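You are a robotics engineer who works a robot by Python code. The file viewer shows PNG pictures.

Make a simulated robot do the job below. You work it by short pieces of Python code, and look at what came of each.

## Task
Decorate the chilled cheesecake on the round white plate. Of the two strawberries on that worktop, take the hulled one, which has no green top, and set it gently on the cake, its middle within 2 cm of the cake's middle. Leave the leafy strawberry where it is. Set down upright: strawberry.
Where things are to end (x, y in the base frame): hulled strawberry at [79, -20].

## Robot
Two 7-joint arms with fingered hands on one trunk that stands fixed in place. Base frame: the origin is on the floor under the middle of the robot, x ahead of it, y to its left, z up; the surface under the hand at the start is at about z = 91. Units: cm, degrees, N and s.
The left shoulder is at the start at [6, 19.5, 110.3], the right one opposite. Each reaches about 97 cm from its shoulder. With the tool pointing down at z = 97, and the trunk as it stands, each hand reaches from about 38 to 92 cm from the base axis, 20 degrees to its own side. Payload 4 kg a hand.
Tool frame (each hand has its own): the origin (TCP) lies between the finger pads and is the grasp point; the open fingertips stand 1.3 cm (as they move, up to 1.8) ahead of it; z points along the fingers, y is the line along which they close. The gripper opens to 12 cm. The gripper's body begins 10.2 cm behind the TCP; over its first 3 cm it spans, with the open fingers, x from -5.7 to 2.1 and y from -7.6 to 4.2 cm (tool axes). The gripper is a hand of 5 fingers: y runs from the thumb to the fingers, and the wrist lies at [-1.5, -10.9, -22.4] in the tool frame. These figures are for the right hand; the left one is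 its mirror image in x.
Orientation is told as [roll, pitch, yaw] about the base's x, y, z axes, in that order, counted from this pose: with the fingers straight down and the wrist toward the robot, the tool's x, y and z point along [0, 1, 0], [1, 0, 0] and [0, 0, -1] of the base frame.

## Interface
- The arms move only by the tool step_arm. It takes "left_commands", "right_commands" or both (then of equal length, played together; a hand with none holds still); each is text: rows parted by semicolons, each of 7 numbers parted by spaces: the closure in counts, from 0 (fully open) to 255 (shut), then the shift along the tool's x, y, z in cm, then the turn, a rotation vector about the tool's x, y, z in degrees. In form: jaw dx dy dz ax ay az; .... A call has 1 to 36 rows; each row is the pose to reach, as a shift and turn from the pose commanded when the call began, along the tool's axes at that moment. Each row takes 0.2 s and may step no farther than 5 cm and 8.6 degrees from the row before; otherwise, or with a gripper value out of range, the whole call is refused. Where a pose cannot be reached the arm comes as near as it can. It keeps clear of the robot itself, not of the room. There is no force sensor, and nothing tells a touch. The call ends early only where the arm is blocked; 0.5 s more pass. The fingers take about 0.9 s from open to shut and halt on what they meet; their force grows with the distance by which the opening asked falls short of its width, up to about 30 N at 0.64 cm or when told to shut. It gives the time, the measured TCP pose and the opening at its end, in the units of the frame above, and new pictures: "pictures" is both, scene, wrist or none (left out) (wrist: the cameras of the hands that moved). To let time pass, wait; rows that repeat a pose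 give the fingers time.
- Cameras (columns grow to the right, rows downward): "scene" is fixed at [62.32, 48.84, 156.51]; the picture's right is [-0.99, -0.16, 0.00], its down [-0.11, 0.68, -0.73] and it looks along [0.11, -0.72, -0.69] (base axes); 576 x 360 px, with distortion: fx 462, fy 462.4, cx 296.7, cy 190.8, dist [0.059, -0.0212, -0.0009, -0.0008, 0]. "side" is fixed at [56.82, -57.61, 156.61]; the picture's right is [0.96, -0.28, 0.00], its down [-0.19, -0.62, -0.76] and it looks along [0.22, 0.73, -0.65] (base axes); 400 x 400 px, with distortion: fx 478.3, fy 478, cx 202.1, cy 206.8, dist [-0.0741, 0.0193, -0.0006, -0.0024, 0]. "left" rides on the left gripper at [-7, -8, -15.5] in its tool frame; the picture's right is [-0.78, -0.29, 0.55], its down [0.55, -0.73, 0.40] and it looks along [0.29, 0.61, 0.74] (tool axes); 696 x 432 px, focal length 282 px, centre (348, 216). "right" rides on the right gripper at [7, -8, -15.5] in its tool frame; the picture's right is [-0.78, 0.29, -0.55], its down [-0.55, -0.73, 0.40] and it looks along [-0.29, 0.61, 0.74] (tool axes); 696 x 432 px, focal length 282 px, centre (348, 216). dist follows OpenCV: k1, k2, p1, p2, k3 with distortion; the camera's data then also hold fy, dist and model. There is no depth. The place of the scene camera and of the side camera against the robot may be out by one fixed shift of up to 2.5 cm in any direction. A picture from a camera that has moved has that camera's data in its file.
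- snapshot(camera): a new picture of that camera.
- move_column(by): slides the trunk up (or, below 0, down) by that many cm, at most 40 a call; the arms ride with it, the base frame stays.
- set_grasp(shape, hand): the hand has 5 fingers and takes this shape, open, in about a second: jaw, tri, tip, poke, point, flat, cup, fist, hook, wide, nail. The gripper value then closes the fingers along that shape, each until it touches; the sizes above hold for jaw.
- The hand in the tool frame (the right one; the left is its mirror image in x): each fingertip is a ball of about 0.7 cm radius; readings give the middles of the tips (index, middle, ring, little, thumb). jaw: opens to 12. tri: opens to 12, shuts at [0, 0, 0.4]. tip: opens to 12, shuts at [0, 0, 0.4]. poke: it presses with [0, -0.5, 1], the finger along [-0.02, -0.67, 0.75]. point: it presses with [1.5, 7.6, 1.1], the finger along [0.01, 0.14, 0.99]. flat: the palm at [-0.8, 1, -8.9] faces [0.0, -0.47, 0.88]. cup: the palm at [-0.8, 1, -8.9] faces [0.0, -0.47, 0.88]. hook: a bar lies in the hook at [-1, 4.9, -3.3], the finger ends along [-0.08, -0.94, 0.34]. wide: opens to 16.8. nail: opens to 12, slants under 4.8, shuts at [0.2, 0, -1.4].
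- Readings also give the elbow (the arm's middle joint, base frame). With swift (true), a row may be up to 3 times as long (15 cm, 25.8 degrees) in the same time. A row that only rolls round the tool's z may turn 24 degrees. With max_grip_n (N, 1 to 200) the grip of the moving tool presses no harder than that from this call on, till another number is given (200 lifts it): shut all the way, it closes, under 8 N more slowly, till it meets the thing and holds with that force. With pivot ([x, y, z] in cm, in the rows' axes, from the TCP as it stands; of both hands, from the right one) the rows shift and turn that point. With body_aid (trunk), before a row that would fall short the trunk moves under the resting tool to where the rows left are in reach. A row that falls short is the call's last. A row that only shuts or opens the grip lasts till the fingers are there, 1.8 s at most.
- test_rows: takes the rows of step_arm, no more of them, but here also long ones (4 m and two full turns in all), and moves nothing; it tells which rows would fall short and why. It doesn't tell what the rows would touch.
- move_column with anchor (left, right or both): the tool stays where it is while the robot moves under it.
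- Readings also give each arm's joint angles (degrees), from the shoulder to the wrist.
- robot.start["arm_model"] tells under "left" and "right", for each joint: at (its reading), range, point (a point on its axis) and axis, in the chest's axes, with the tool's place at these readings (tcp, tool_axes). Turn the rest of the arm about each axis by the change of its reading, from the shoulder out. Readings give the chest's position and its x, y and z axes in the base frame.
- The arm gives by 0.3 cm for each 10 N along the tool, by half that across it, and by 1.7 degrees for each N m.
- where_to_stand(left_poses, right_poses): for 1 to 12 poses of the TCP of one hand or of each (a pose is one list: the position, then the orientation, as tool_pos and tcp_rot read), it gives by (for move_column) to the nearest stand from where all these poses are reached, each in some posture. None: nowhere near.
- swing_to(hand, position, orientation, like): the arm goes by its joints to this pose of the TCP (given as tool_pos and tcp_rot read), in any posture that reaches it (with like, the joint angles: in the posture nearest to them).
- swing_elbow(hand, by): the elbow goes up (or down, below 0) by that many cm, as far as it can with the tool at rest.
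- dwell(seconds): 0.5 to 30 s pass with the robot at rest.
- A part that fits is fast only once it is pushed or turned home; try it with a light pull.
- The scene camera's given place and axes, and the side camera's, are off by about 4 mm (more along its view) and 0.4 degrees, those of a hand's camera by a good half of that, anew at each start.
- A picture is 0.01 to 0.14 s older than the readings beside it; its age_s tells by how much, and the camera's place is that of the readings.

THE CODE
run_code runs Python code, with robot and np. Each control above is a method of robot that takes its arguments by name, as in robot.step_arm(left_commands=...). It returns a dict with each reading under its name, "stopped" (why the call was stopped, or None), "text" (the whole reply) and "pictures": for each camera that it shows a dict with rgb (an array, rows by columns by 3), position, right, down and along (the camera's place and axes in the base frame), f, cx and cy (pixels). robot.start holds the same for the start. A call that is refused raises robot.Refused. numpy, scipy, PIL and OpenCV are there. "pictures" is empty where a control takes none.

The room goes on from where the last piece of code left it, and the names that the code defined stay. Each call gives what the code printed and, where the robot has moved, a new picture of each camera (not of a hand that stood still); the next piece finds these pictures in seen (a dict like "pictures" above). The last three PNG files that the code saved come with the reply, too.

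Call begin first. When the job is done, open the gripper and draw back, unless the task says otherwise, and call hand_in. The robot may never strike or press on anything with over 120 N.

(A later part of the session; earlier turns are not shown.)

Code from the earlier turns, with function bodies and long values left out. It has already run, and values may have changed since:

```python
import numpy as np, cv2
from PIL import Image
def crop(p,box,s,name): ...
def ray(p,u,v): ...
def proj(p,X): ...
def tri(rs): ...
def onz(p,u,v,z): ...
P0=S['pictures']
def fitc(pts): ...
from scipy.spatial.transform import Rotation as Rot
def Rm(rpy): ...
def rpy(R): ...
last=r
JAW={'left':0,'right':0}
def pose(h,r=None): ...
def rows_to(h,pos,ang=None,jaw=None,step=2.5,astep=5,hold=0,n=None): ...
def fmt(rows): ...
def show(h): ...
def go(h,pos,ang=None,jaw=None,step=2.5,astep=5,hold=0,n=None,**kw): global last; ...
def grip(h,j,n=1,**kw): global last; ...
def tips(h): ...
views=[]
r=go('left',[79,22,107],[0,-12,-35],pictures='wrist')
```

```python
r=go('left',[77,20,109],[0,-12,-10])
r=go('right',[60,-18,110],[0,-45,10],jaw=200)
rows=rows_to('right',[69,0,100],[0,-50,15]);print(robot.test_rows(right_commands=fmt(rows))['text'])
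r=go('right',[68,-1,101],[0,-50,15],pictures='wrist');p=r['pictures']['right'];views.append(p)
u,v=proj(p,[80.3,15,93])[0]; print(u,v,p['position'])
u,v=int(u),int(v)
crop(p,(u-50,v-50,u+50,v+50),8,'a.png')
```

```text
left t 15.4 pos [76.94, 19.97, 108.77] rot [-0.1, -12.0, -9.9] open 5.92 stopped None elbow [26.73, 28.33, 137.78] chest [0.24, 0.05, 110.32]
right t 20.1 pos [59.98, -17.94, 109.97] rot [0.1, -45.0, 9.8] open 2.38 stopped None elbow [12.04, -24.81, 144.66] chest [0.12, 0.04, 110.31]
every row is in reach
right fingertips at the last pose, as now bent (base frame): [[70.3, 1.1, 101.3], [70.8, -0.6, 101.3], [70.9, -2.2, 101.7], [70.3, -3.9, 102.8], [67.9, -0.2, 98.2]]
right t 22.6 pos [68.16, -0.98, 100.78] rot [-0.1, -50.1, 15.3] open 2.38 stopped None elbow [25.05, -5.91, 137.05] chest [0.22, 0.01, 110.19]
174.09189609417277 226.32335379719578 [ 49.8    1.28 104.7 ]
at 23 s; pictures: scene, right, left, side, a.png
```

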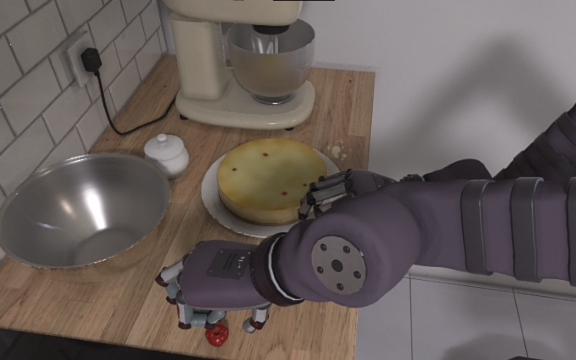

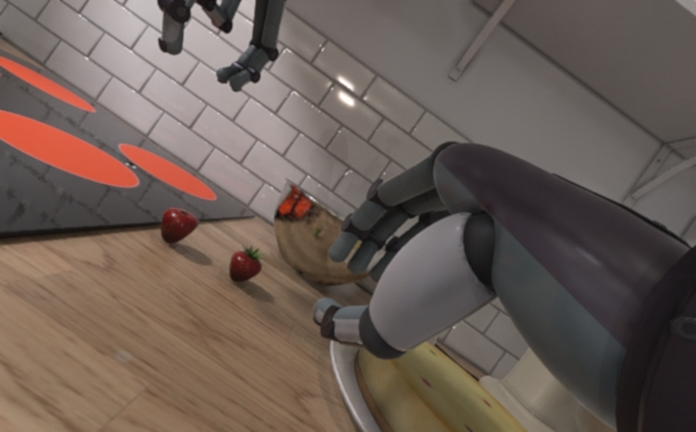

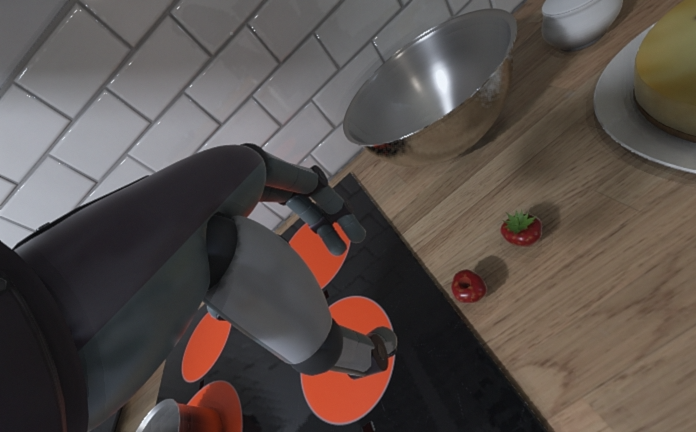

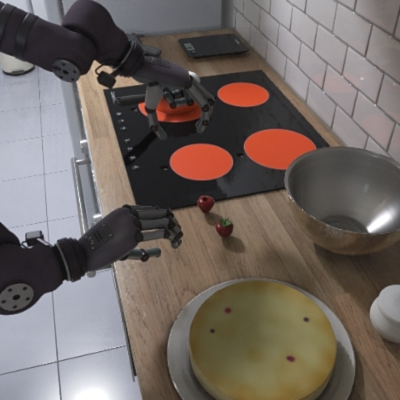

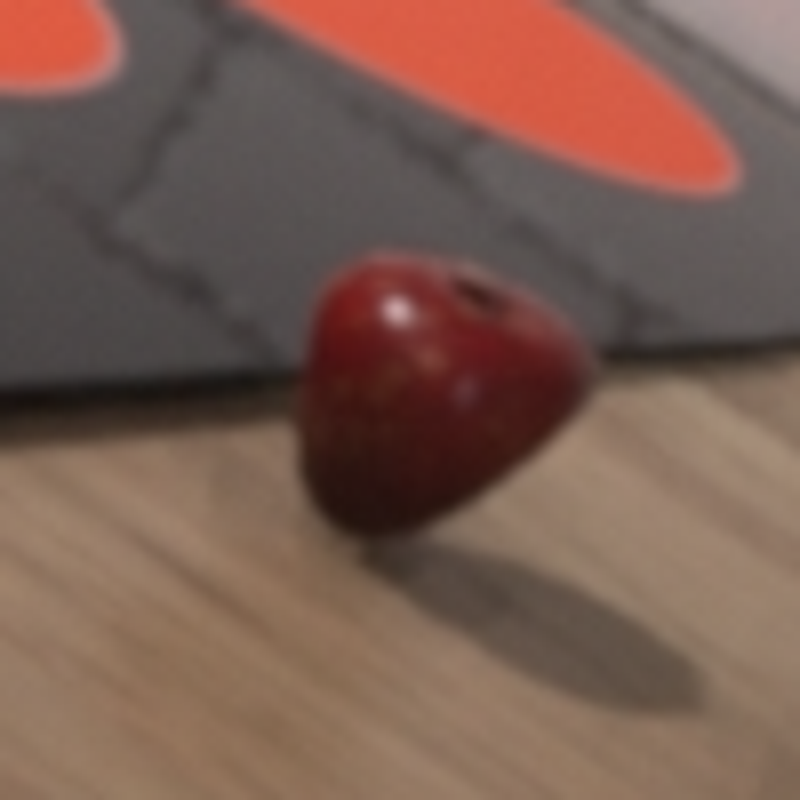

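```python
views.append(seen['left'])
def rect(p,C,half=3.5,N=700,up=(0,0,1),grid=True,marks=()):
    C=np.array(C,float);a=C-p['position'];a/=np.linalg.norm(a)
    rt=np.cross(a,up);rt/=np.linalg.norm(rt);dn=np.cross(a,rt)
    s=np.linspace(-half,half,N);U,V=np.meshgrid(s,s)
    X=C+U[...,None]*rt+V[...,None]*dn
    uv=proj(p,X.reshape(-1,3)).reshape(N,N,2).astype(np.float32)
    im=cv2.remap(p['rgb'],uv[...,0],uv[...,1],cv2.INTER_CUBIC)
    if grid:
        for k in range(-int(half),int(half)+1):
            for l in range(-int(half),int(half)+1):
                cv2.circle(im,(int((k+half)/(2*half)*N),int((l+half)/(2*half)*N)),2 if (k or l) else 4,(0,255,255),-1)
    for m in marks:
        d=np.array(m)-p['position']; q=p['position']+d*((C-p['position'])@a)/(d@a)-C
        cv2.drawMarker(im,(int((q@rt+half)/(2*half)*N),int((q@dn+half)/(2*half)*N)),(0,255,0),cv2.MARKER_CROSS,14,2)
    return im
# hole centres
def cuv(p,x,y,C=[80.3,15,93]):
    u,v=proj(p,C)[0]; return int(u)-50+x/8-.5,int(v)-50+y/8-.5
hs=[(375,372),(370,357),(355,383),(355,348),(478,290)]
rs=[ray(p,*cuv(p,*h)) for p,h in zip(views,hs)]
print('hole',tri(rs),tri(rs[:4]))
print('foot',[onz(views[4],*cuv(views[4],362,538),z) for z in (90.6,90.8,91)])
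C=[80.3,15,93]
ims=[rect(p,C,3,450) for p in views[:6]]
Image.fromarray(np.vstack([np.hstack(ims[:3]),np.hstack(ims[3:])])).save('a.png')
```

```text
hole (array([80.20284994, 15.00208877, 94.83017768]), [0.13, 0.12, 0.08, 0.09, 0.06]) (array([80.2945711 , 14.99946876, 94.62213396]), [0.1, 0.1, 0.11, 0.09])
foot [array([81.71569565, 15.07744005, 90.6       ]), array([81.26299075, 14.88173168, 90.8       ]), array([80.81028585, 14.68602331, 91.        ])]
at 23 s; pictures: a.png
```

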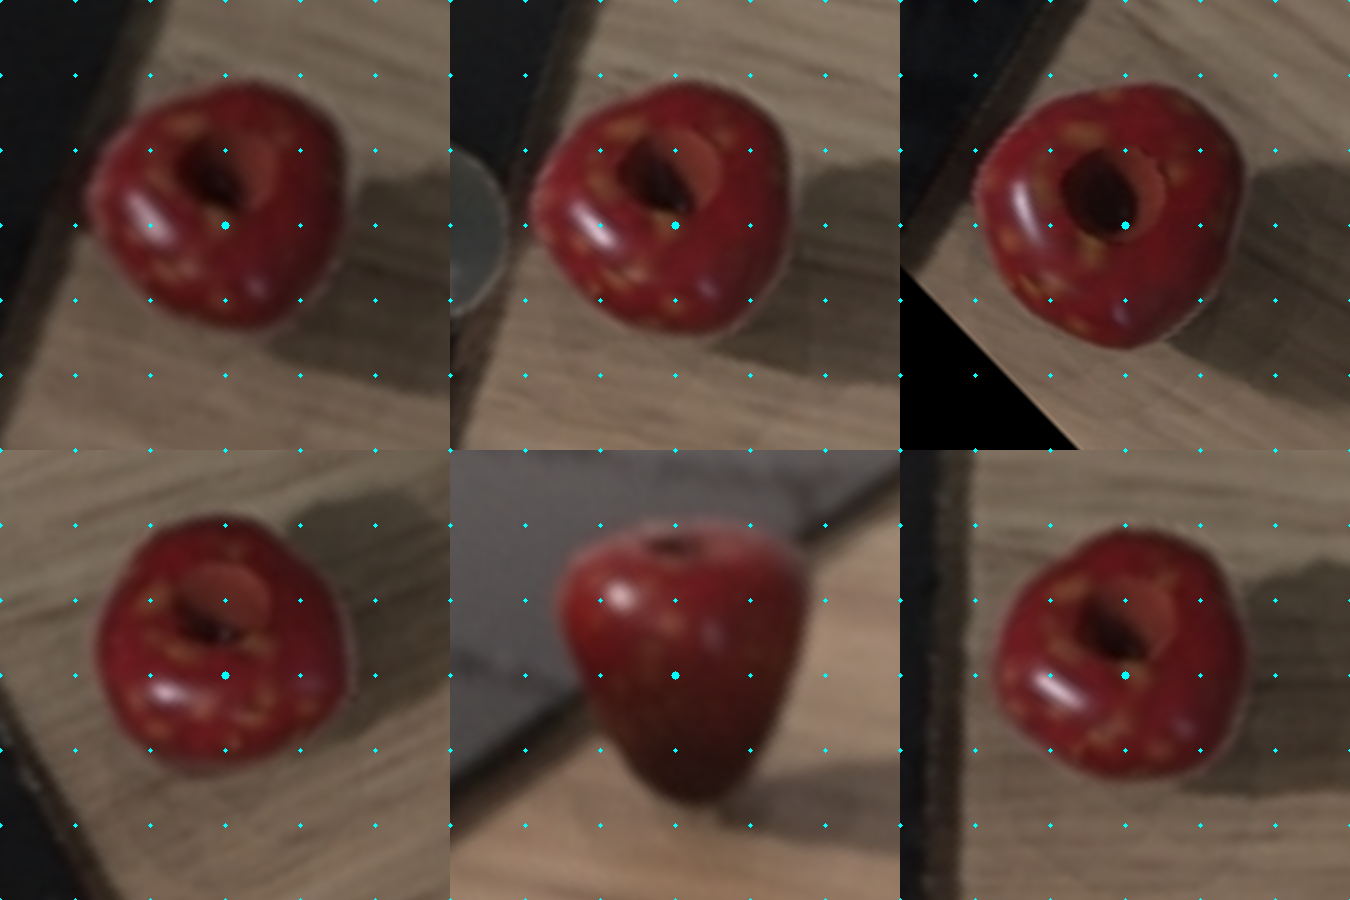

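```python
def ortho(p,C,half=3,N=450):
    s=np.linspace(-half,half,N);U,V=np.meshgrid(s,s)
    X=np.array(C,float)+np.stack([-V,-U,0*U],-1)   # up = +x, left = +y
    uv=proj(p,X.reshape(-1,3)).reshape(N,N,2).astype(np.float32)
    im=cv2.remap(p['rgb'],uv[...,0],uv[...,1],cv2.INTER_CUBIC)
    return im
def redmask(im):
    f=im.astype(float)+1
    m=((f[...,0]/f[...,1]>1.75)).astype(np.uint8)
    cs,_=cv2.findContours(m,cv2.RETR_EXTERNAL,cv2.CHAIN_APPROX_NONE)
    c=max(cs,key=cv2.contourArea);return cv2.convexHull(c)
ims=[]
for p in [views[i] for i in (1,2,3,5)]:
    im=ortho(p,[80.2,15,93.9]);c=redmask(im);M=cv2.moments(c)
    cx,cy=M['m10']/M['m00'],M['m01']/M['m00']
    print(np.round([80.2-(cy-224.5)/75,15-(cx-224.5)/75],2),'diam',2*np.sqrt(M['m00']/np.pi)/75)
    cv2.drawContours(im,[c],-1,(0,255,0),1);cv2.circle(im,(225,225),3,(0,255,255),-1);ims.append(im)
Image.fromarray(np.vstack([np.hstack(ims[:2]),np.hstack(ims[2:])])).save('a.png')
def path_rows(h,wps):
    p,R=pose(h);rows=[]
    for pos,ang in wps:
        rows.append([JAW[h],*(R.T@(np.array(pos,float)-p)),*Rot.from_matrix(R.T@Rm(ang)).as_rotvec(degrees=True)])
    return rows
# worktop height from wood features seen by both hand cameras is checked later
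for pit,yw in ((-15,-20),(-17,-20)):
  print(pit,yw,robot.test_rows(left_commands=fmt(path_rows('left',[([80.2,15,101],[0,pit,-15]),([80.2,15,94.2],[0,pit,-15]),([80.2,15,102],[0,pit,-15])])))['text'])
for pit in (-13,-14,-15,-16,-17):
    print(pit,[(yw,robot.where_to_stand(left_poses=[[79.4,-20.3,98.5,0,pit,yw],[79.4,-20.3,102.5,0,pit,yw]])['by']) for yw in (-40,-30,-25,-20,-15,-10,0)])
```

```text
[80.1  15.04] diam 3.4269386999541522
[80.21 15.18] diam 3.4069826461102304
[80.29 15.07] diam 3.4746587576549564
[80.12 15.01] diam 3.409489764614029
-15 -20 every row is in reach
left fingertips at the last pose, as now bent (base frame): [[83.6, 13.1, 102.5], [84.0, 14.9, 102.5], [78.3, 17.9, 108.1], [78.5, 19.3, 108.8], [76.9, 15.8, 100.7]]
-17 -20 every row is in reach
left fingertips at the last pose, as now bent (base frame): [[83.6, 13.1, 102.6], [84.0, 14.9, 102.6], [78.1, 18.0, 108.0], [78.3, 19.4, 108.7], [76.9, 15.8, 100.6]]
-13 [(-40, None), (-30, None), (-25, None), (-20, None), (-15, None), (-10, None), (0, None)]
-14 [(-40, None), (-30, 0.0), (-25, None), (-20, None), (-15, 0.0), (-10, None), (0, None)]
-15 [(-40, None), (-30, 0.0), (-25, None), (-20, None), (-15, 0.0), (-10, 0.0), (0, None)]
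-16 [(-40, 0.0), (-30, None), (-25, None), (-20, None), (-15, 0.0), (-10, 0.0), (0, None)]
-17 [(-40, 0.0), (-30, None), (-25, None), (-20, None), (-15, 0.0), (-10, 0.0), (0, None)]
at 23 s; pictures: scene, side, a.png
```

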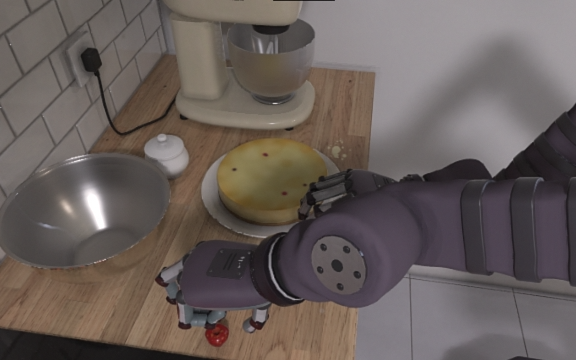

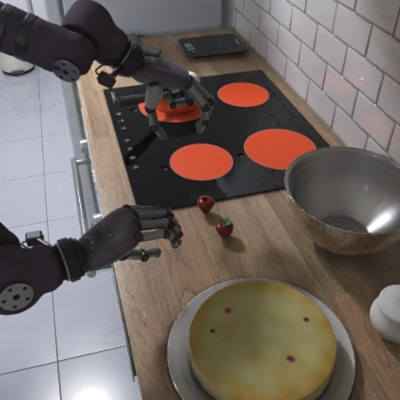

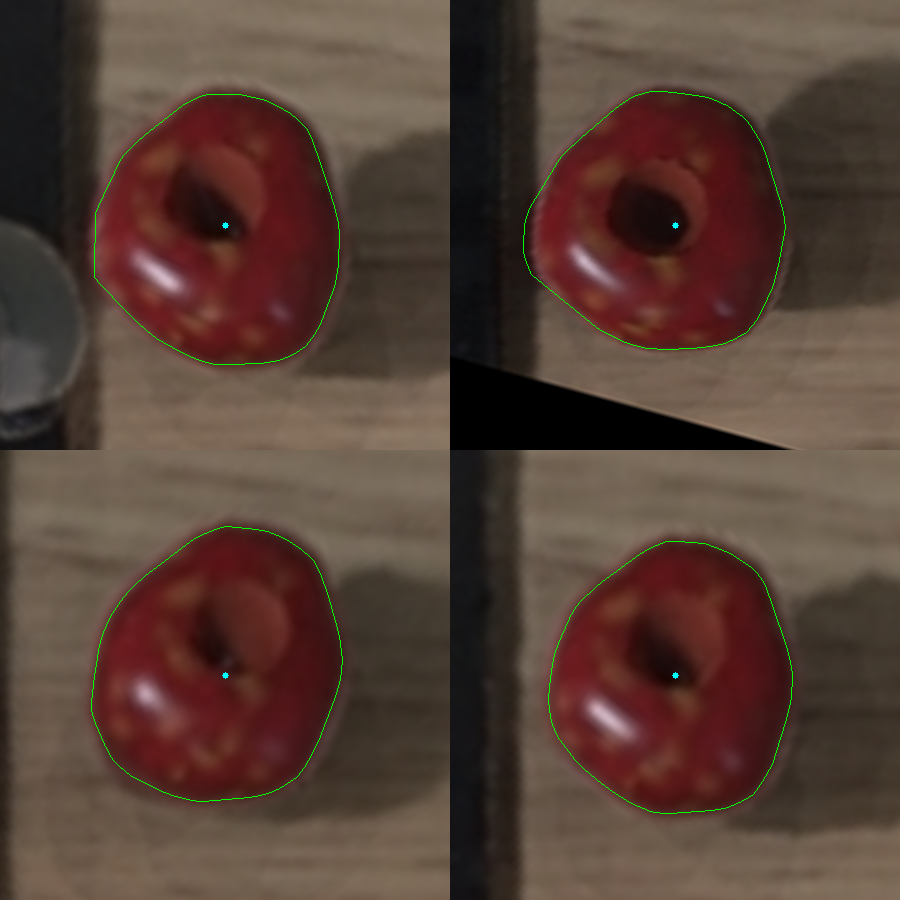

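```python
r=go('right',[58,-8,105],[0,-50,15])
r=go('right',[58,-34,104],[0,-52,20])
for ro,pit,yw in ((0,-15,-20),(0,-18,-20),(-5,-15,-15),(-10,-15,-15),(-10,-15,-10),(-15,-12,0)):
  print(ro,pit,yw,robot.test_rows(left_commands=fmt(path_rows('left',[([80.2,15,103],[ro,pit,-15]),([79.2,-20.1,102.5],[ro,pit,yw]),([79.2,-20.1,98.5],[ro,pit,yw])])))['text'])
```

```text
right t 24.5 pos [57.71, -7.88, 105.51] rot [-0.2, -50.0, 15.3] open 2.38 stopped None elbow [17.78, -13.94, 143.44] chest [0.19, -0.0, 110.17]
right t 28.6 pos [57.82, -34.2, 103.54] rot [0.2, -51.8, 19.5] open 2.38 stopped None elbow [13.1, -40.23, 138.13] chest [0.21, -0.13, 110.35]
0 -15 -20 every row is in reach
left fingertips at the last pose, as now bent (base frame): [[82.3, -22.2, 99.1], [82.9, -20.5, 99.1], [77.5, -16.9, 104.7], [77.8, -15.5, 105.4], [75.9, -18.9, 97.3]]
0 -18 -20 every row is in reach
left fingertips at the last pose, as now bent (base frame): [[82.3, -22.2, 99.3], [82.8, -20.4, 99.2], [77.2, -16.8, 104.6], [77.5, -15.4, 105.2], [76.0, -18.9, 97.1]]
-5 -15 -15 every row is in reach
left fingertips at the last pose, as now bent (base frame): [[82.5, -21.9, 99.2], [82.9, -20.2, 99.0], [77.4, -16.5, 104.5], [77.7, -15.1, 105.0], [75.8, -19.2, 97.3]]
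-10 -15 -15 every row is in reach
left fingertips at the last pose, as now bent (base frame): [[82.5, -22.0, 99.2], [82.9, -20.2, 98.9], [77.6, -16.0, 104.2], [77.9, -14.5, 104.6], [75.8, -19.2, 97.3]]
-10 -15 -10 every row is in reach
left fingertips at the last pose, as now bent (base frame): [[82.6, -21.7, 99.2], [82.9, -19.9, 98.9], [77.3, -16.2, 104.2], [77.4, -14.7, 104.6], [75.7, -19.5, 97.3]]
-15 -12 0 every row is in reach
left fingertips at the last pose, as now bent (base frame): [[82.8, -21.1, 99.1], [82.8, -19.3, 98.7], [77.0, -16.0, 104.0], [76.9, -14.5, 104.3], [75.6, -20.2, 97.5]]
at 29 s; pictures: scene, right, side
```

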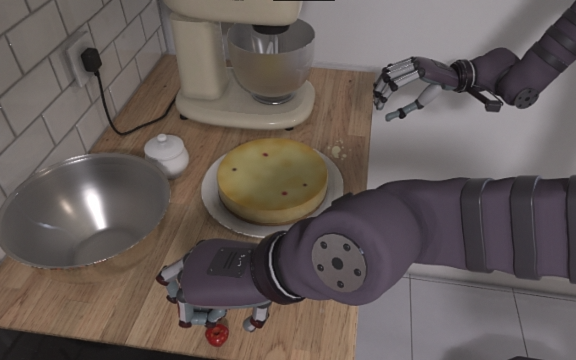

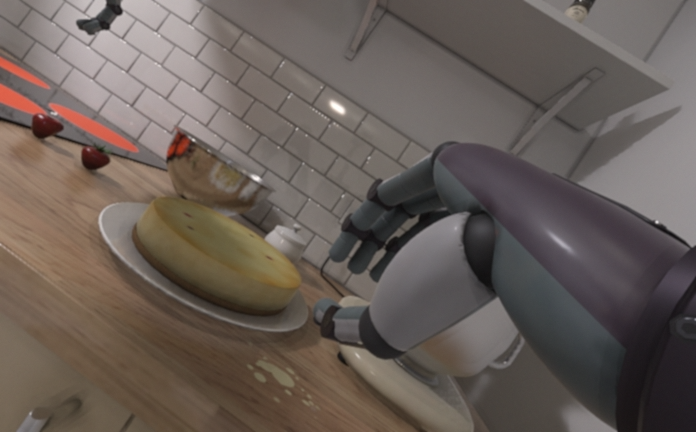

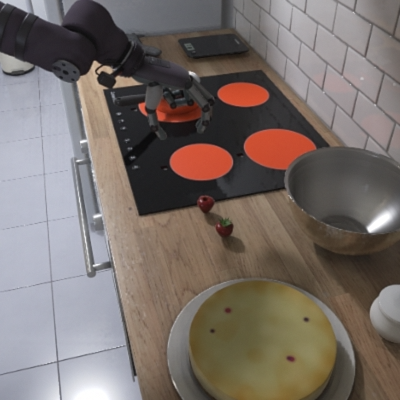

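```python
cv=[seen['right']]
r=go('left',[77,-3,106],[0,-16,-15],pictures='wrist');cv.append(r['pictures']['left'])
r=go('left',[78,-12,104],[0,-16,-18],pictures='wrist');cv.append(r['pictures']['left'])
r=go('left',[79.2,-20.1,103],[0,-16,-18],pictures='wrist',step=1.5);cv.append(r['pictures']['left'])
print(last['left_joint angles'])
DOT={'A':[75.52,-14.22,95.82],'B':[72.06,-17.31,95.8],'C':[86.82,-19.39,95.78],'D':[81.67,-25.14,95.8]}
ims=[]
for p in cv[1:]:
    ims.append(ortho(p,[79.2,-20.1,95.8],13,520))
Image.fromarray(np.hstack(ims)).save('a.png')
```

```text
left t 31.1 pos [76.9, -3.03, 105.99] rot [-0.1, -15.9, -14.9] open 5.92 stopped None elbow [27.78, 11.36, 137.03] chest [0.18, -0.1, 110.21]
left t 32.5 pos [78.14, -12.01, 104.22] rot [0.3, -16.0, -18.3] open 5.92 stopped None elbow [29.95, 7.69, 133.68] chest [0.19, -0.12, 110.21]
left t 34.3 pos [78.99, -20.14, 102.93] rot [-0.2, -16.1, -17.7] open 5.92 stopped None elbow [31.97, 4.27, 129.0] chest [0.19, -0.15, 110.17]
[-39.7, 63.7, -12.0, 63.8, -57.1, 19.5, 60.7]
at 34 s; pictures: scene, left, side, a.png
```

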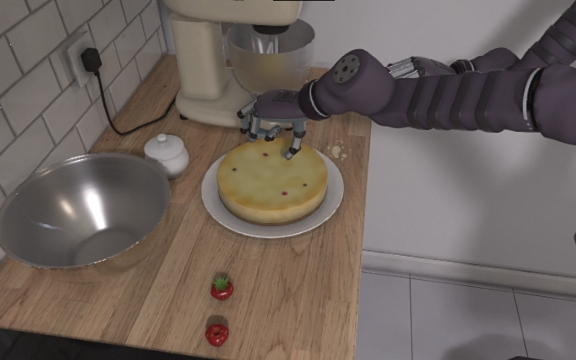

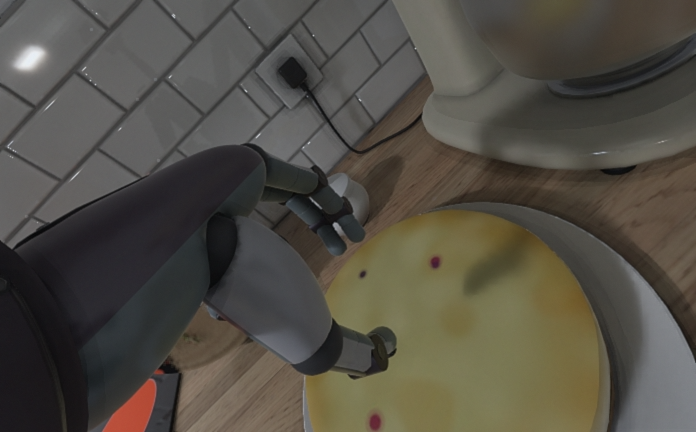

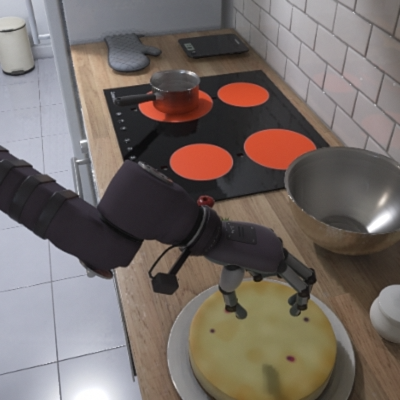

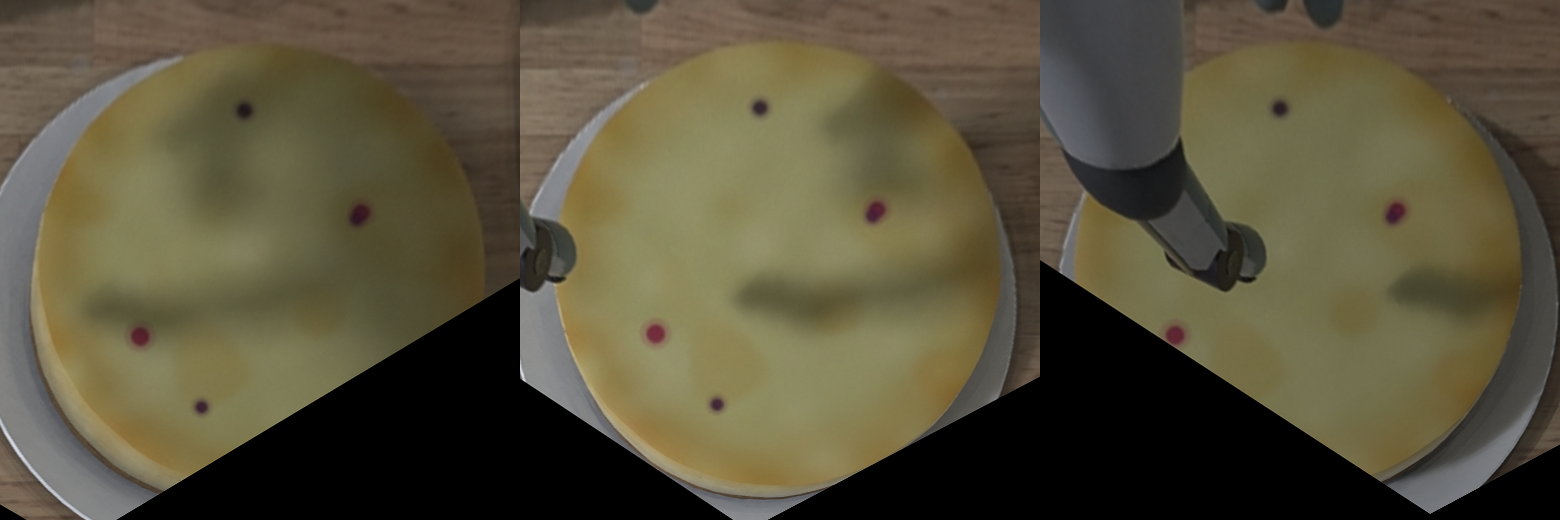

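```python
def dotuv(p,X,w=7):
    u,v=proj(p,X)[0]
    if not(w<u<p['rgb'].shape[1]-w and w<v<p['rgb'].shape[0]-w): return None
    for it in range(2):
        ui,vi=int(round(u)),int(round(v))
        pa=p['rgb'][max(vi-w,0):vi+w+1,ui-w:ui+w+1,1].astype(float)
        bg=np.percentile(pa,75);wt=np.clip(bg-pa-0.3*(bg-pa.min()),0,None)
        yy,xx=np.indices(pa.shape);u=ui-w+(wt*xx).sum()/wt.sum();v=max(vi-w,0)+(wt*yy).sum()/wt.sum()
    return u,v
for k,X in DOT.items():
    rs=[];rs2=[]
    for p in [P0['left']]+cv[1:]:
        uv=dotuv(p,X)
        if uv: rs.append(ray(p,*uv))
    uv=dotuv(P0['right'],X)
    print(k,tri(rs),tri(rs+[ray(P0['right'],*uv)]))
# worktop height by photo-consistency
def ncc(a,b):
    a=a-cv2.GaussianBlur(a,(0,0),6);b=b-cv2.GaussianBlur(b,(0,0),6)
    return a,b
for i,j in ((0,2),(1,3),(2,3),(0,3),(2,5)):
    out=[]
    for z in (90.5,91,91.5):
        a,b=[cv2.cvtColor(ortho(views[k],[77.5,10.5,z],3,120),cv2.COLOR_RGB2GRAY).astype(np.float32) for k in (i,j)]
        a,b=ncc(a,b)
        sh,resp=cv2.phaseCorrelate(a,b,cv2.createHanningWindow((120,120),cv2.CV_32F))
        out.append((z,np.round(np.array(sh)/20,2).tolist(),round(resp,2)))
    print(i,j,out)
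```

```text
A (array([ 75.27748681, -13.97730012,  96.15607408]), [0.05, 0.07, 0.09, 0.05]) (array([ 75.35581139, -14.03678946,  96.11051522]), [0.01, 0.12, 0.14, 0.07, 0.27])
B (array([ 71.6881814 , -16.88630405,  96.4070163 ]), [0.05, 0.09, 0.05]) (array([ 71.88976002, -17.0750733 ,  96.08437043]), [0.01, 0.17, 0.16, 0.24])
C (array([ 86.44543623, -19.1263305 ,  96.11934388]), [0.04, 0.07, 0.09, 0.04]) (array([ 86.57413243, -19.19652189,  96.04230799]), [0.02, 0.1, 0.14, 0.06, 0.2])
D (array([ 81.29411818, -24.8108179 ,  96.12367763]), [0.04, 0.09, 0.1, 0.04]) (array([ 81.40715479, -24.89536964,  96.03974057]), [0.01, 0.13, 0.12, 0.06, 0.18])
0 2 [(90.5, [-0.1, 0.21], 0.6), (91, [-0.15, 0.05], 0.58), (91.5, [-0.15, -0.1], 0.46)]
1 3 [(90.5, [0.16, -0.18], 0.86), (91, [-0.01, -0.17], 0.9), (91.5, [-0.22, -0.15], 0.83)]
2 3 [(90.5, [0.22, -0.29], 0.55), (91, [0.07, -0.13], 0.64), (91.5, [-0.12, 0.02], 0.54)]
0 3 [(90.5, [0.15, -0.09], 0.84), (91, [-0.02, -0.09], 0.76), (91.5, [-0.24, -0.08], 0.66)]
2 5 [(90.5, [0.16, -0.15], 0.58), (91, [0.1, 0.02], 0.63), (91.5, [0.07, 0.16], 0.54)]
at 34 s; pictures: none, as the robot has not moved
```

```python
r=go('left',[78,-10,105],[0,-16,-15])
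r=go('left',[79.5,15.1,104],[0,-16,-15])
r=go('right',[58,-12,104],[0,-50,15])
r=go('right',[67,-3,101],[0,-50,20])
GA=[0,-16,-15]
Cb=np.array([80.2,15.07,93.6])
TG=Cb-0.45*Rm(GA)[:,2];print(TG)
r=go('left',TG+[0,0,3.5],GA,step=1.2,pictures='both')
pl=r['pictures']['left'];pr=robot.snapshot(camera='right')['pictures']['right']
print(tips('left'))
T=tips('left')[[0,1,4]]
Image.fromarray(np.hstack([rect(pl,Cb+[0,0,1.5],6,600,marks=list(T)+[[80.25,15.0,94.65]]),rect(pr,Cb+[0,0,1.5],6,600,marks=list(T)+[[80.25,15.0,94.65]])])).save('a.png')
```

```text
left t 36.4 pos [78.22, -10.01, 105.02] rot [-0.1, -16.2, -15.1] open 5.92 stopped None elbow [29.48, 7.96, 134.44] chest [0.18, -0.12, 110.17]
left t 39.1 pos [79.57, 15.12, 104.08] rot [0.2, -15.7, -15.2] open 5.92 stopped None elbow [29.65, 26.07, 135.81] chest [0.19, -0.19, 110.25]
right t 41.6 pos [57.96, -11.89, 104.09] rot [0.0, -50.3, 15.1] open 2.38 stopped None elbow [19.78, -36.02, 138.33] chest [0.21, -0.14, 110.3]
right t 43.4 pos [66.84, -2.91, 100.89] rot [0.0, -49.9, 20.0] open 2.38 stopped None elbow [29.89, -34.92, 131.58] chest [0.32, 0.07, 110.29]
[80.08018964 15.10210309 94.03256776]
left t 45.8 pos [80.06, 15.11, 97.46] rot [0.2, -15.8, -15.3] open 5.92 stopped None elbow [32.57, 19.51, 134.07] chest [0.33, 0.05, 110.26]
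[[ 83.38  13.26  97.89]
 [ 83.74  15.05  98.  ]
 [ 78.06  18.16 103.5 ]
 [ 78.23  19.51 104.26]
 [ 76.75  16.05  96.05]]
at 46 s; pictures: scene, right, left, side, a.png
```

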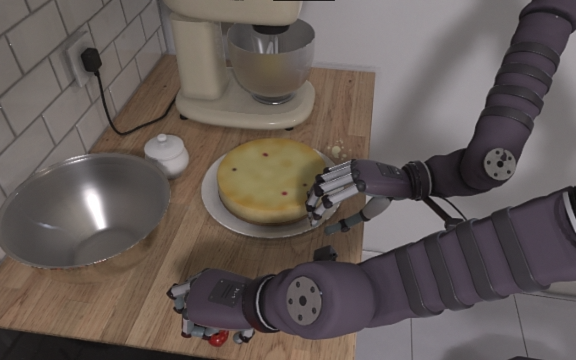

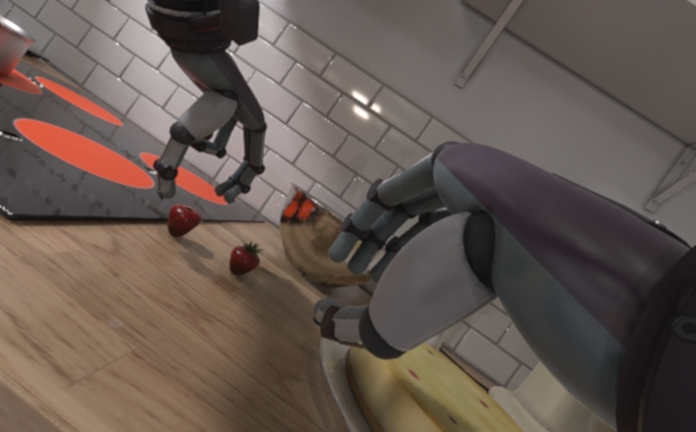

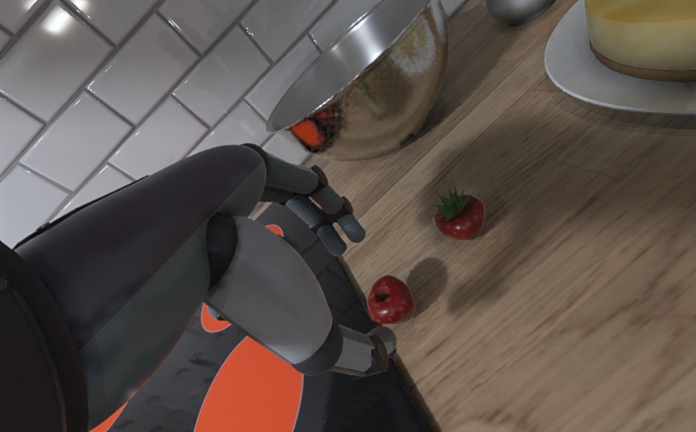

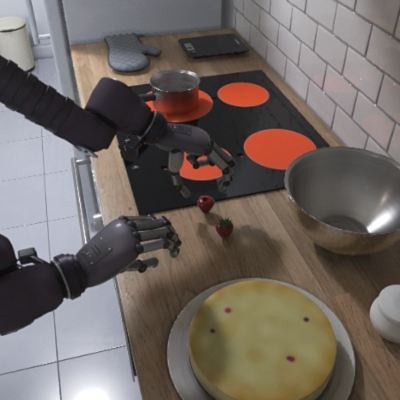

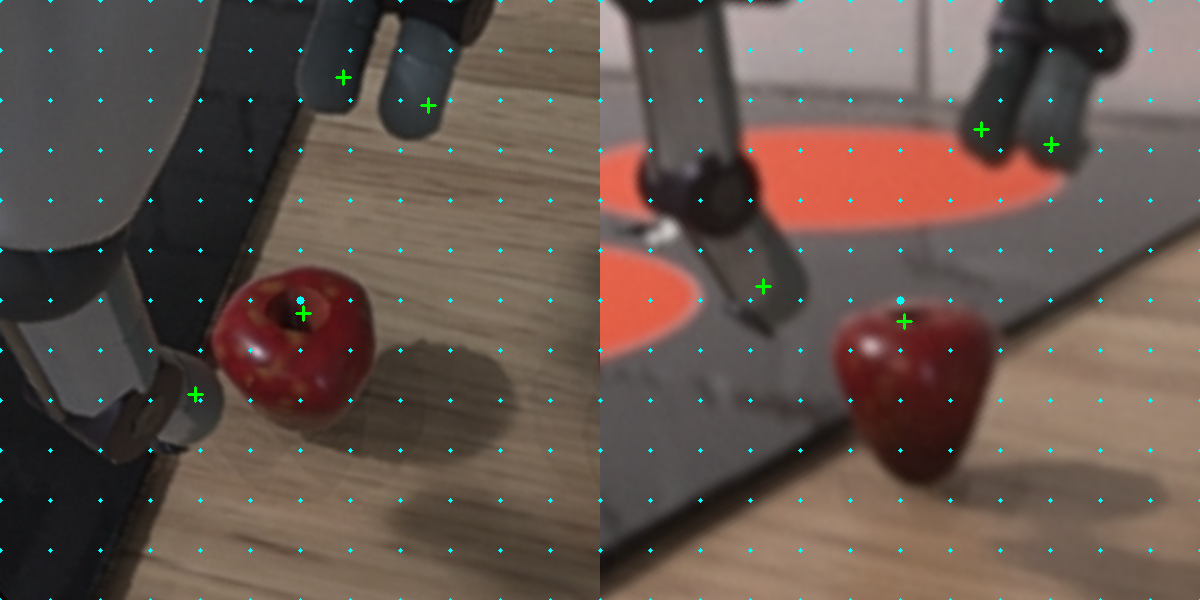

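```python
def rel(h,d,n=1,jaw=None,rot=None,hold=0,**kw):
    # shift d (base axes), rot = rotation vector in base axes (deg), from the commanded pose
    global last
    p,R=pose(h);j=JAW[h] if jaw is None else jaw
    dd=R.T@np.array(d,float);rv=np.zeros(3) if rot is None else R.T@np.array(rot,float)
    rows=[[j,*(dd*(i+1)/n),*(rv*(i+1)/n)] for i in range(n)];rows+=[rows[-1]]*hold
    last=robot.step_arm(**{h+'_commands':fmt(rows)},**kw);JAW[h]=j;show(h);return last
def look(C,name='a.png',half=5,marks=True):
    global pl,pr
    pl=robot.snapshot(camera='left')['pictures']['left'];pr=robot.snapshot(camera='right')['pictures']['right']
    T=list(tips('left')[[0,1,4]]) if marks else []
    Image.fromarray(np.hstack([rect(pl,C,half,650,marks=T),rect(pr,C,half,650,marks=T)])).save(name)
r=rel('left',[0,-0.12,-3.47],n=6)
print(tips('left'))
look(Cb)
```

```text
left t 47.5 pos [79.98, 15.09, 93.79] rot [0.2, -15.8, -15.3] open 5.92 stopped None elbow [33.51, 17.33, 132.47] chest [0.34, 0.05, 110.26]
[[ 83.3   13.24  94.22]
 [ 83.66  15.03  94.33]
 [ 77.98  18.14  99.83]
 [ 78.15  19.49 100.59]
 [ 76.67  16.03  92.38]]
at 48 s; pictures: scene, left, side, a.png
```

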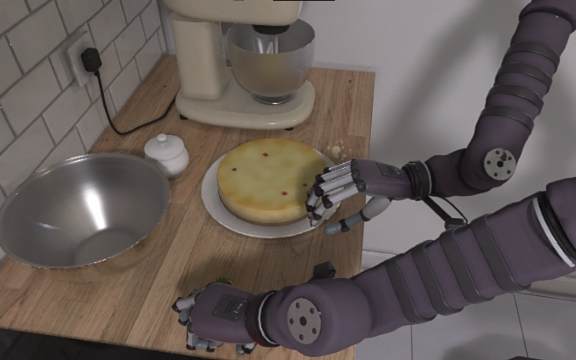

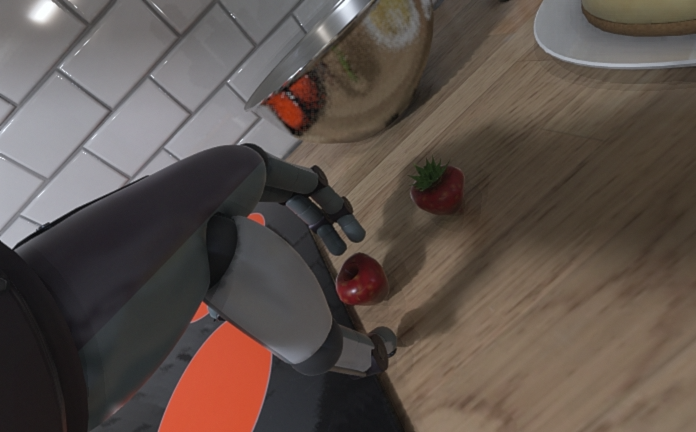

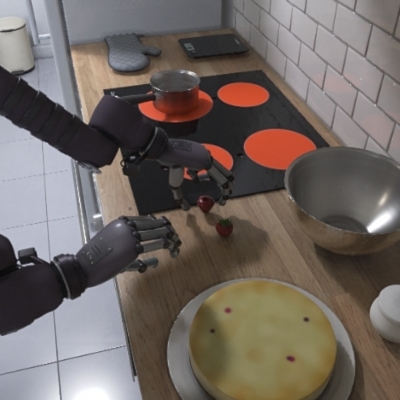

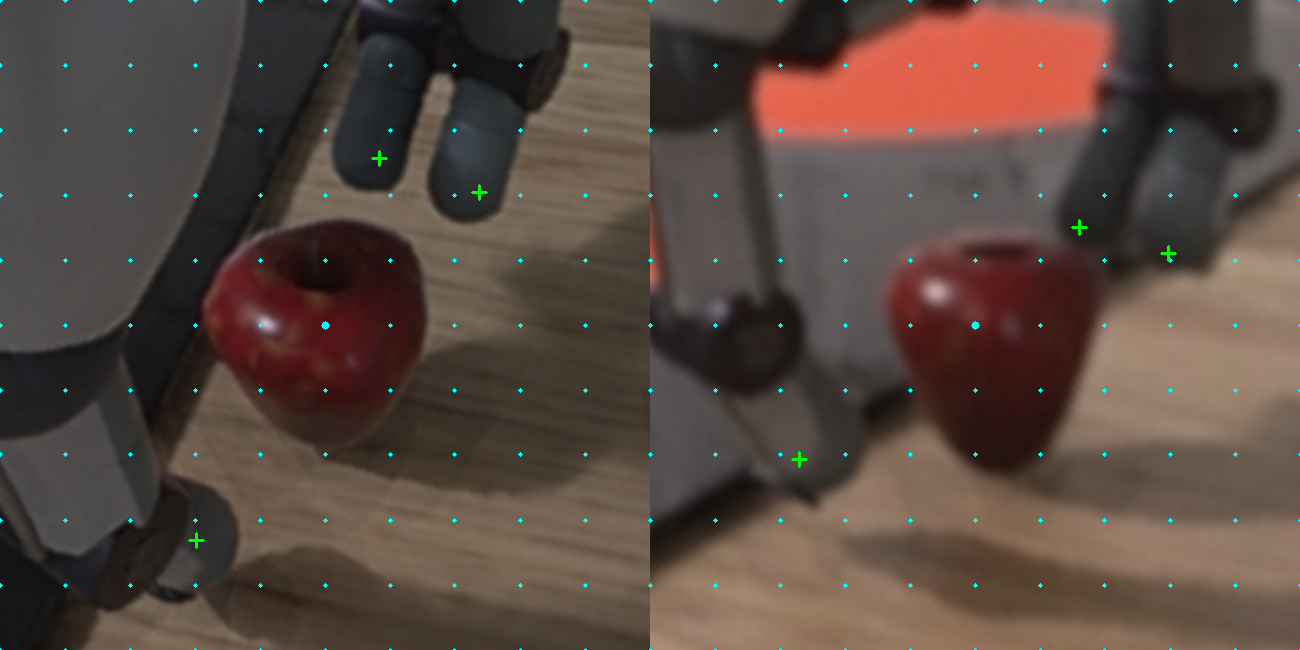

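```python
ref_l,ref_r=pl,pr
r=rel('left',[0.05,0,0.15],n=1,max_grip_n=3)
r=robot.step_arm(left_commands=fmt([[j,0,0,0,0,0,0] for j in (140,150,158,165,165)]));last=r;JAW['left']=165;show('left')
print(tips('left'))
look(Cb,half=4)
```

```text
left t 48.4 pos [80.22, 15.11, 93.96] rot [0.2, -15.8, -15.3] open 5.92 stopped None elbow [33.71, 17.31, 132.68] chest [0.34, 0.05, 110.26]
left t 50.5 pos [80.2, 15.13, 94.04] rot [0.2, -15.8, -15.3] open 4.28 stopped None elbow [33.51, 17.52, 132.43] chest [0.34, 0.05, 110.26]
[[ 82.79  13.51  94.41]
 [ 83.16  15.2   94.36]
 [ 78.19  18.16 100.  ]
 [ 78.26  19.5  100.83]
 [ 77.5   15.88  92.73]]
at 51 s; pictures: scene, left, side, a.png
```

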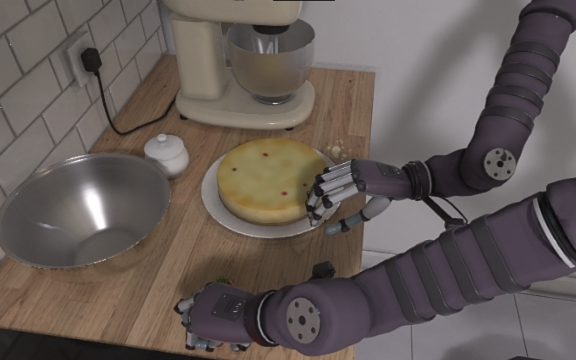

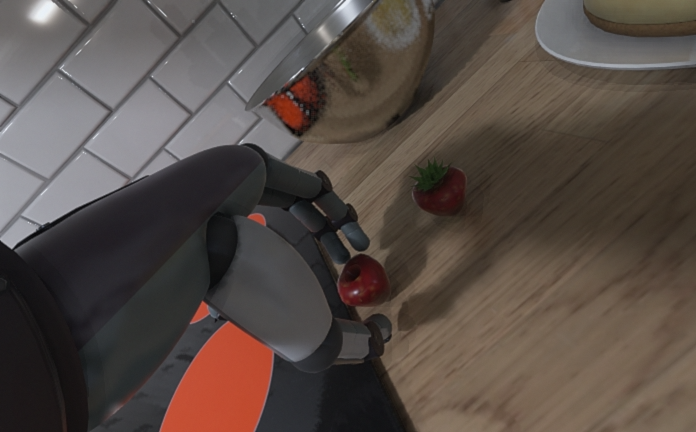

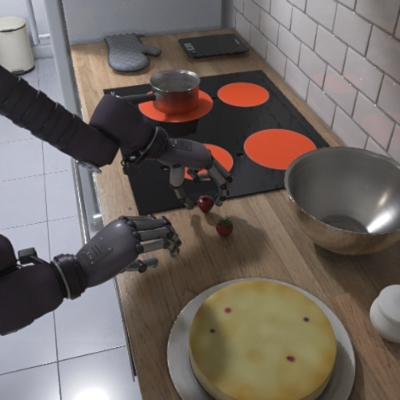

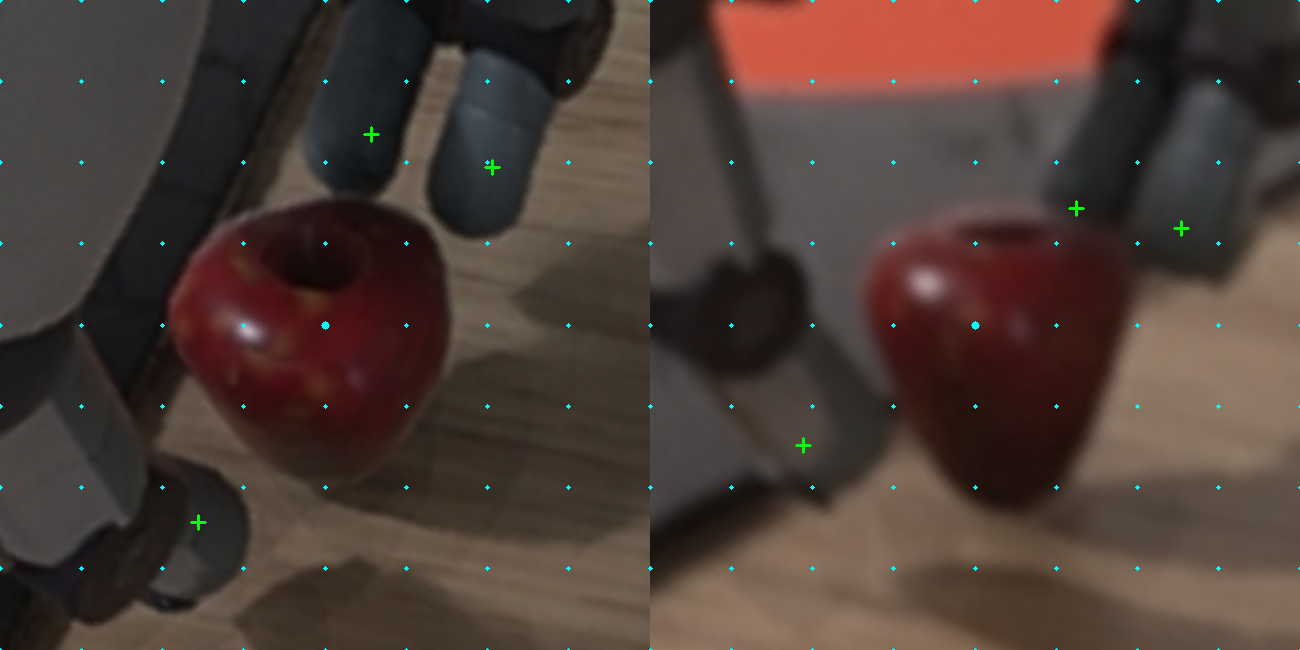

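```python
r=rel('left',[-0.03,-0.04,0.12],n=1,max_grip_n=2.5)
pre_l=robot.snapshot(camera='left')['pictures']['left'];pre_r=robot.snapshot(camera='right')['pictures']['right']
pre_side=robot.snapshot(camera='side')['pictures']['side']
pre_pose=pose('left')
grip('left',255,3,max_grip_n=2.5)
print(tips('left'))
look(Cb,half=4)
```

```text
left t 51.1 pos [80.25, 15.18, 94.07] rot [0.2, -15.8, -15.3] open 4.29 stopped None elbow [33.67, 17.73, 132.54] chest [0.34, 0.05, 110.26]
left t 52.4 pos [80.25, 15.18, 94.06] rot [0.2, -15.8, -15.3] open 3.0 stopped None elbow [33.67, 17.73, 132.54] chest [0.34, 0.05, 110.26]
  tips [[-0.89, 2.12, 0.4], [0.95, 2.14, 0.47], [2.41, -1.05, -7.02], [3.69, -1.01, -7.76], [0.01, -2.28, 0.29]]
[[ 82.09  13.76  94.25]
 [ 82.61  15.52  94.19]
 [ 78.06  18.25 100.54]
 [ 78.24  19.53 101.26]
 [ 78.21  15.75  93.16]]
at 52 s; pictures: scene, left, side, a.png
```

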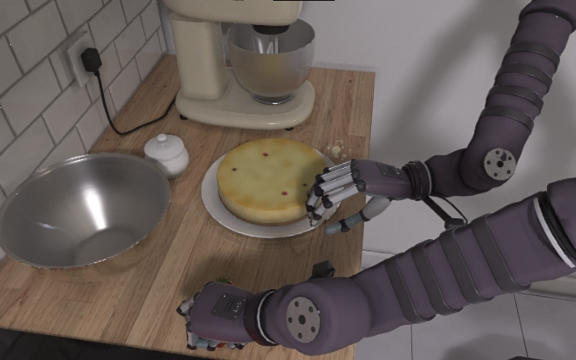

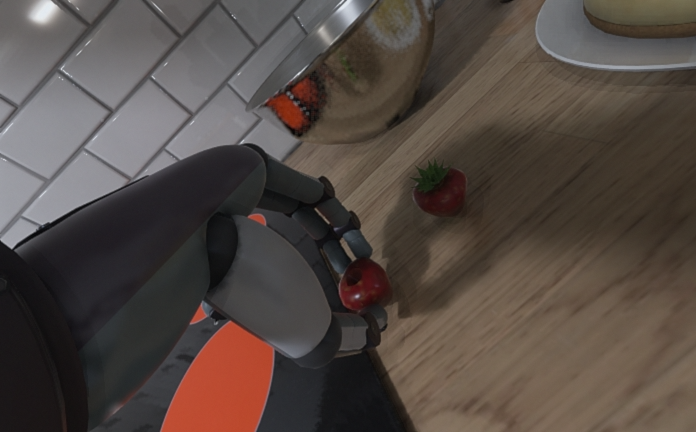

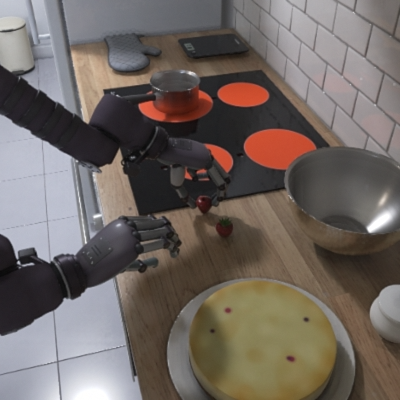

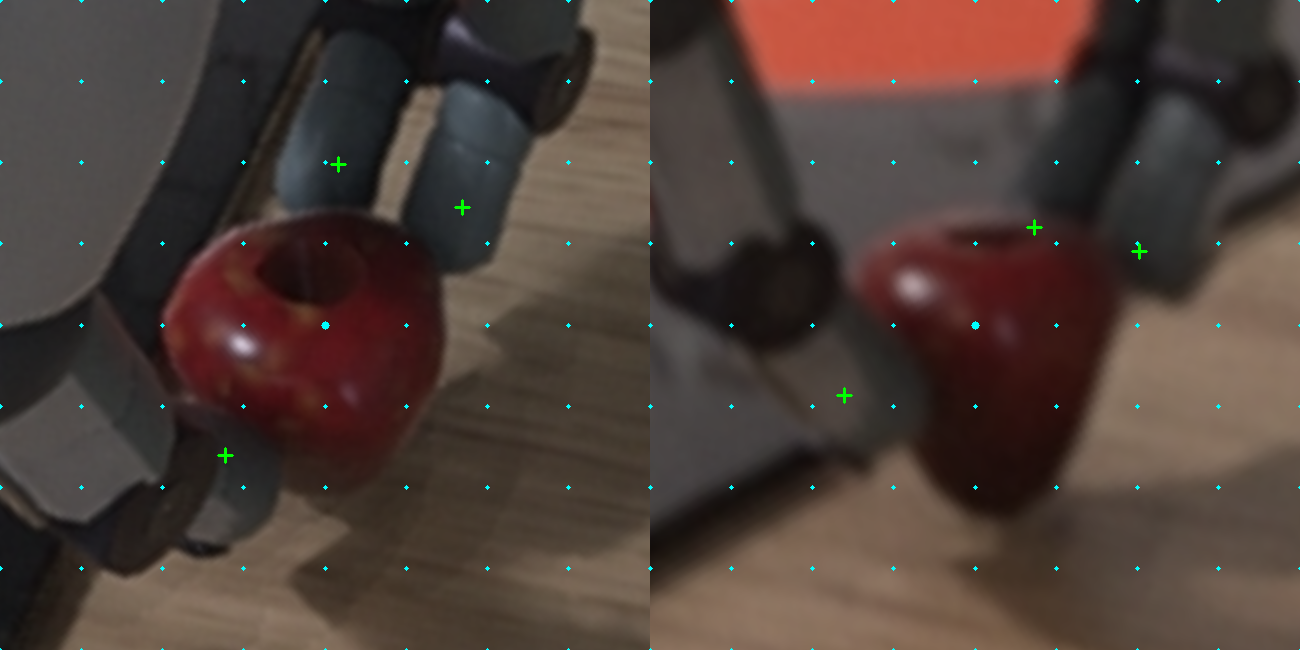

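```python
g_l,g_r=pl,pr;g_pose=pose('left')
r=rel('left',[0,0,2.5],n=6)
look(Cb+[0,0,2.5],half=4)
up_l,up_r=pl,pr
def rawcrop(ps,box,s,name):
    ims=[np.array(Image.fromarray(p['rgb']).crop(box).resize(((box[2]-box[0])*s,(box[3]-box[1])*s),Image.BICUBIC)) for p in ps]
    Image.fromarray(np.hstack(ims)).save(name)
rawcrop([pre_l,g_l,up_l],(325,240,405,330),6,'b.png')
```

```text
left t 54.0 pos [80.08, 15.04, 96.67] rot [0.1, -15.8, -15.1] open 3.0 stopped None elbow [32.49, 19.0, 133.9] chest [0.33, 0.05, 110.26]
at 54 s; pictures: scene, left, side, a.png, b.png
```

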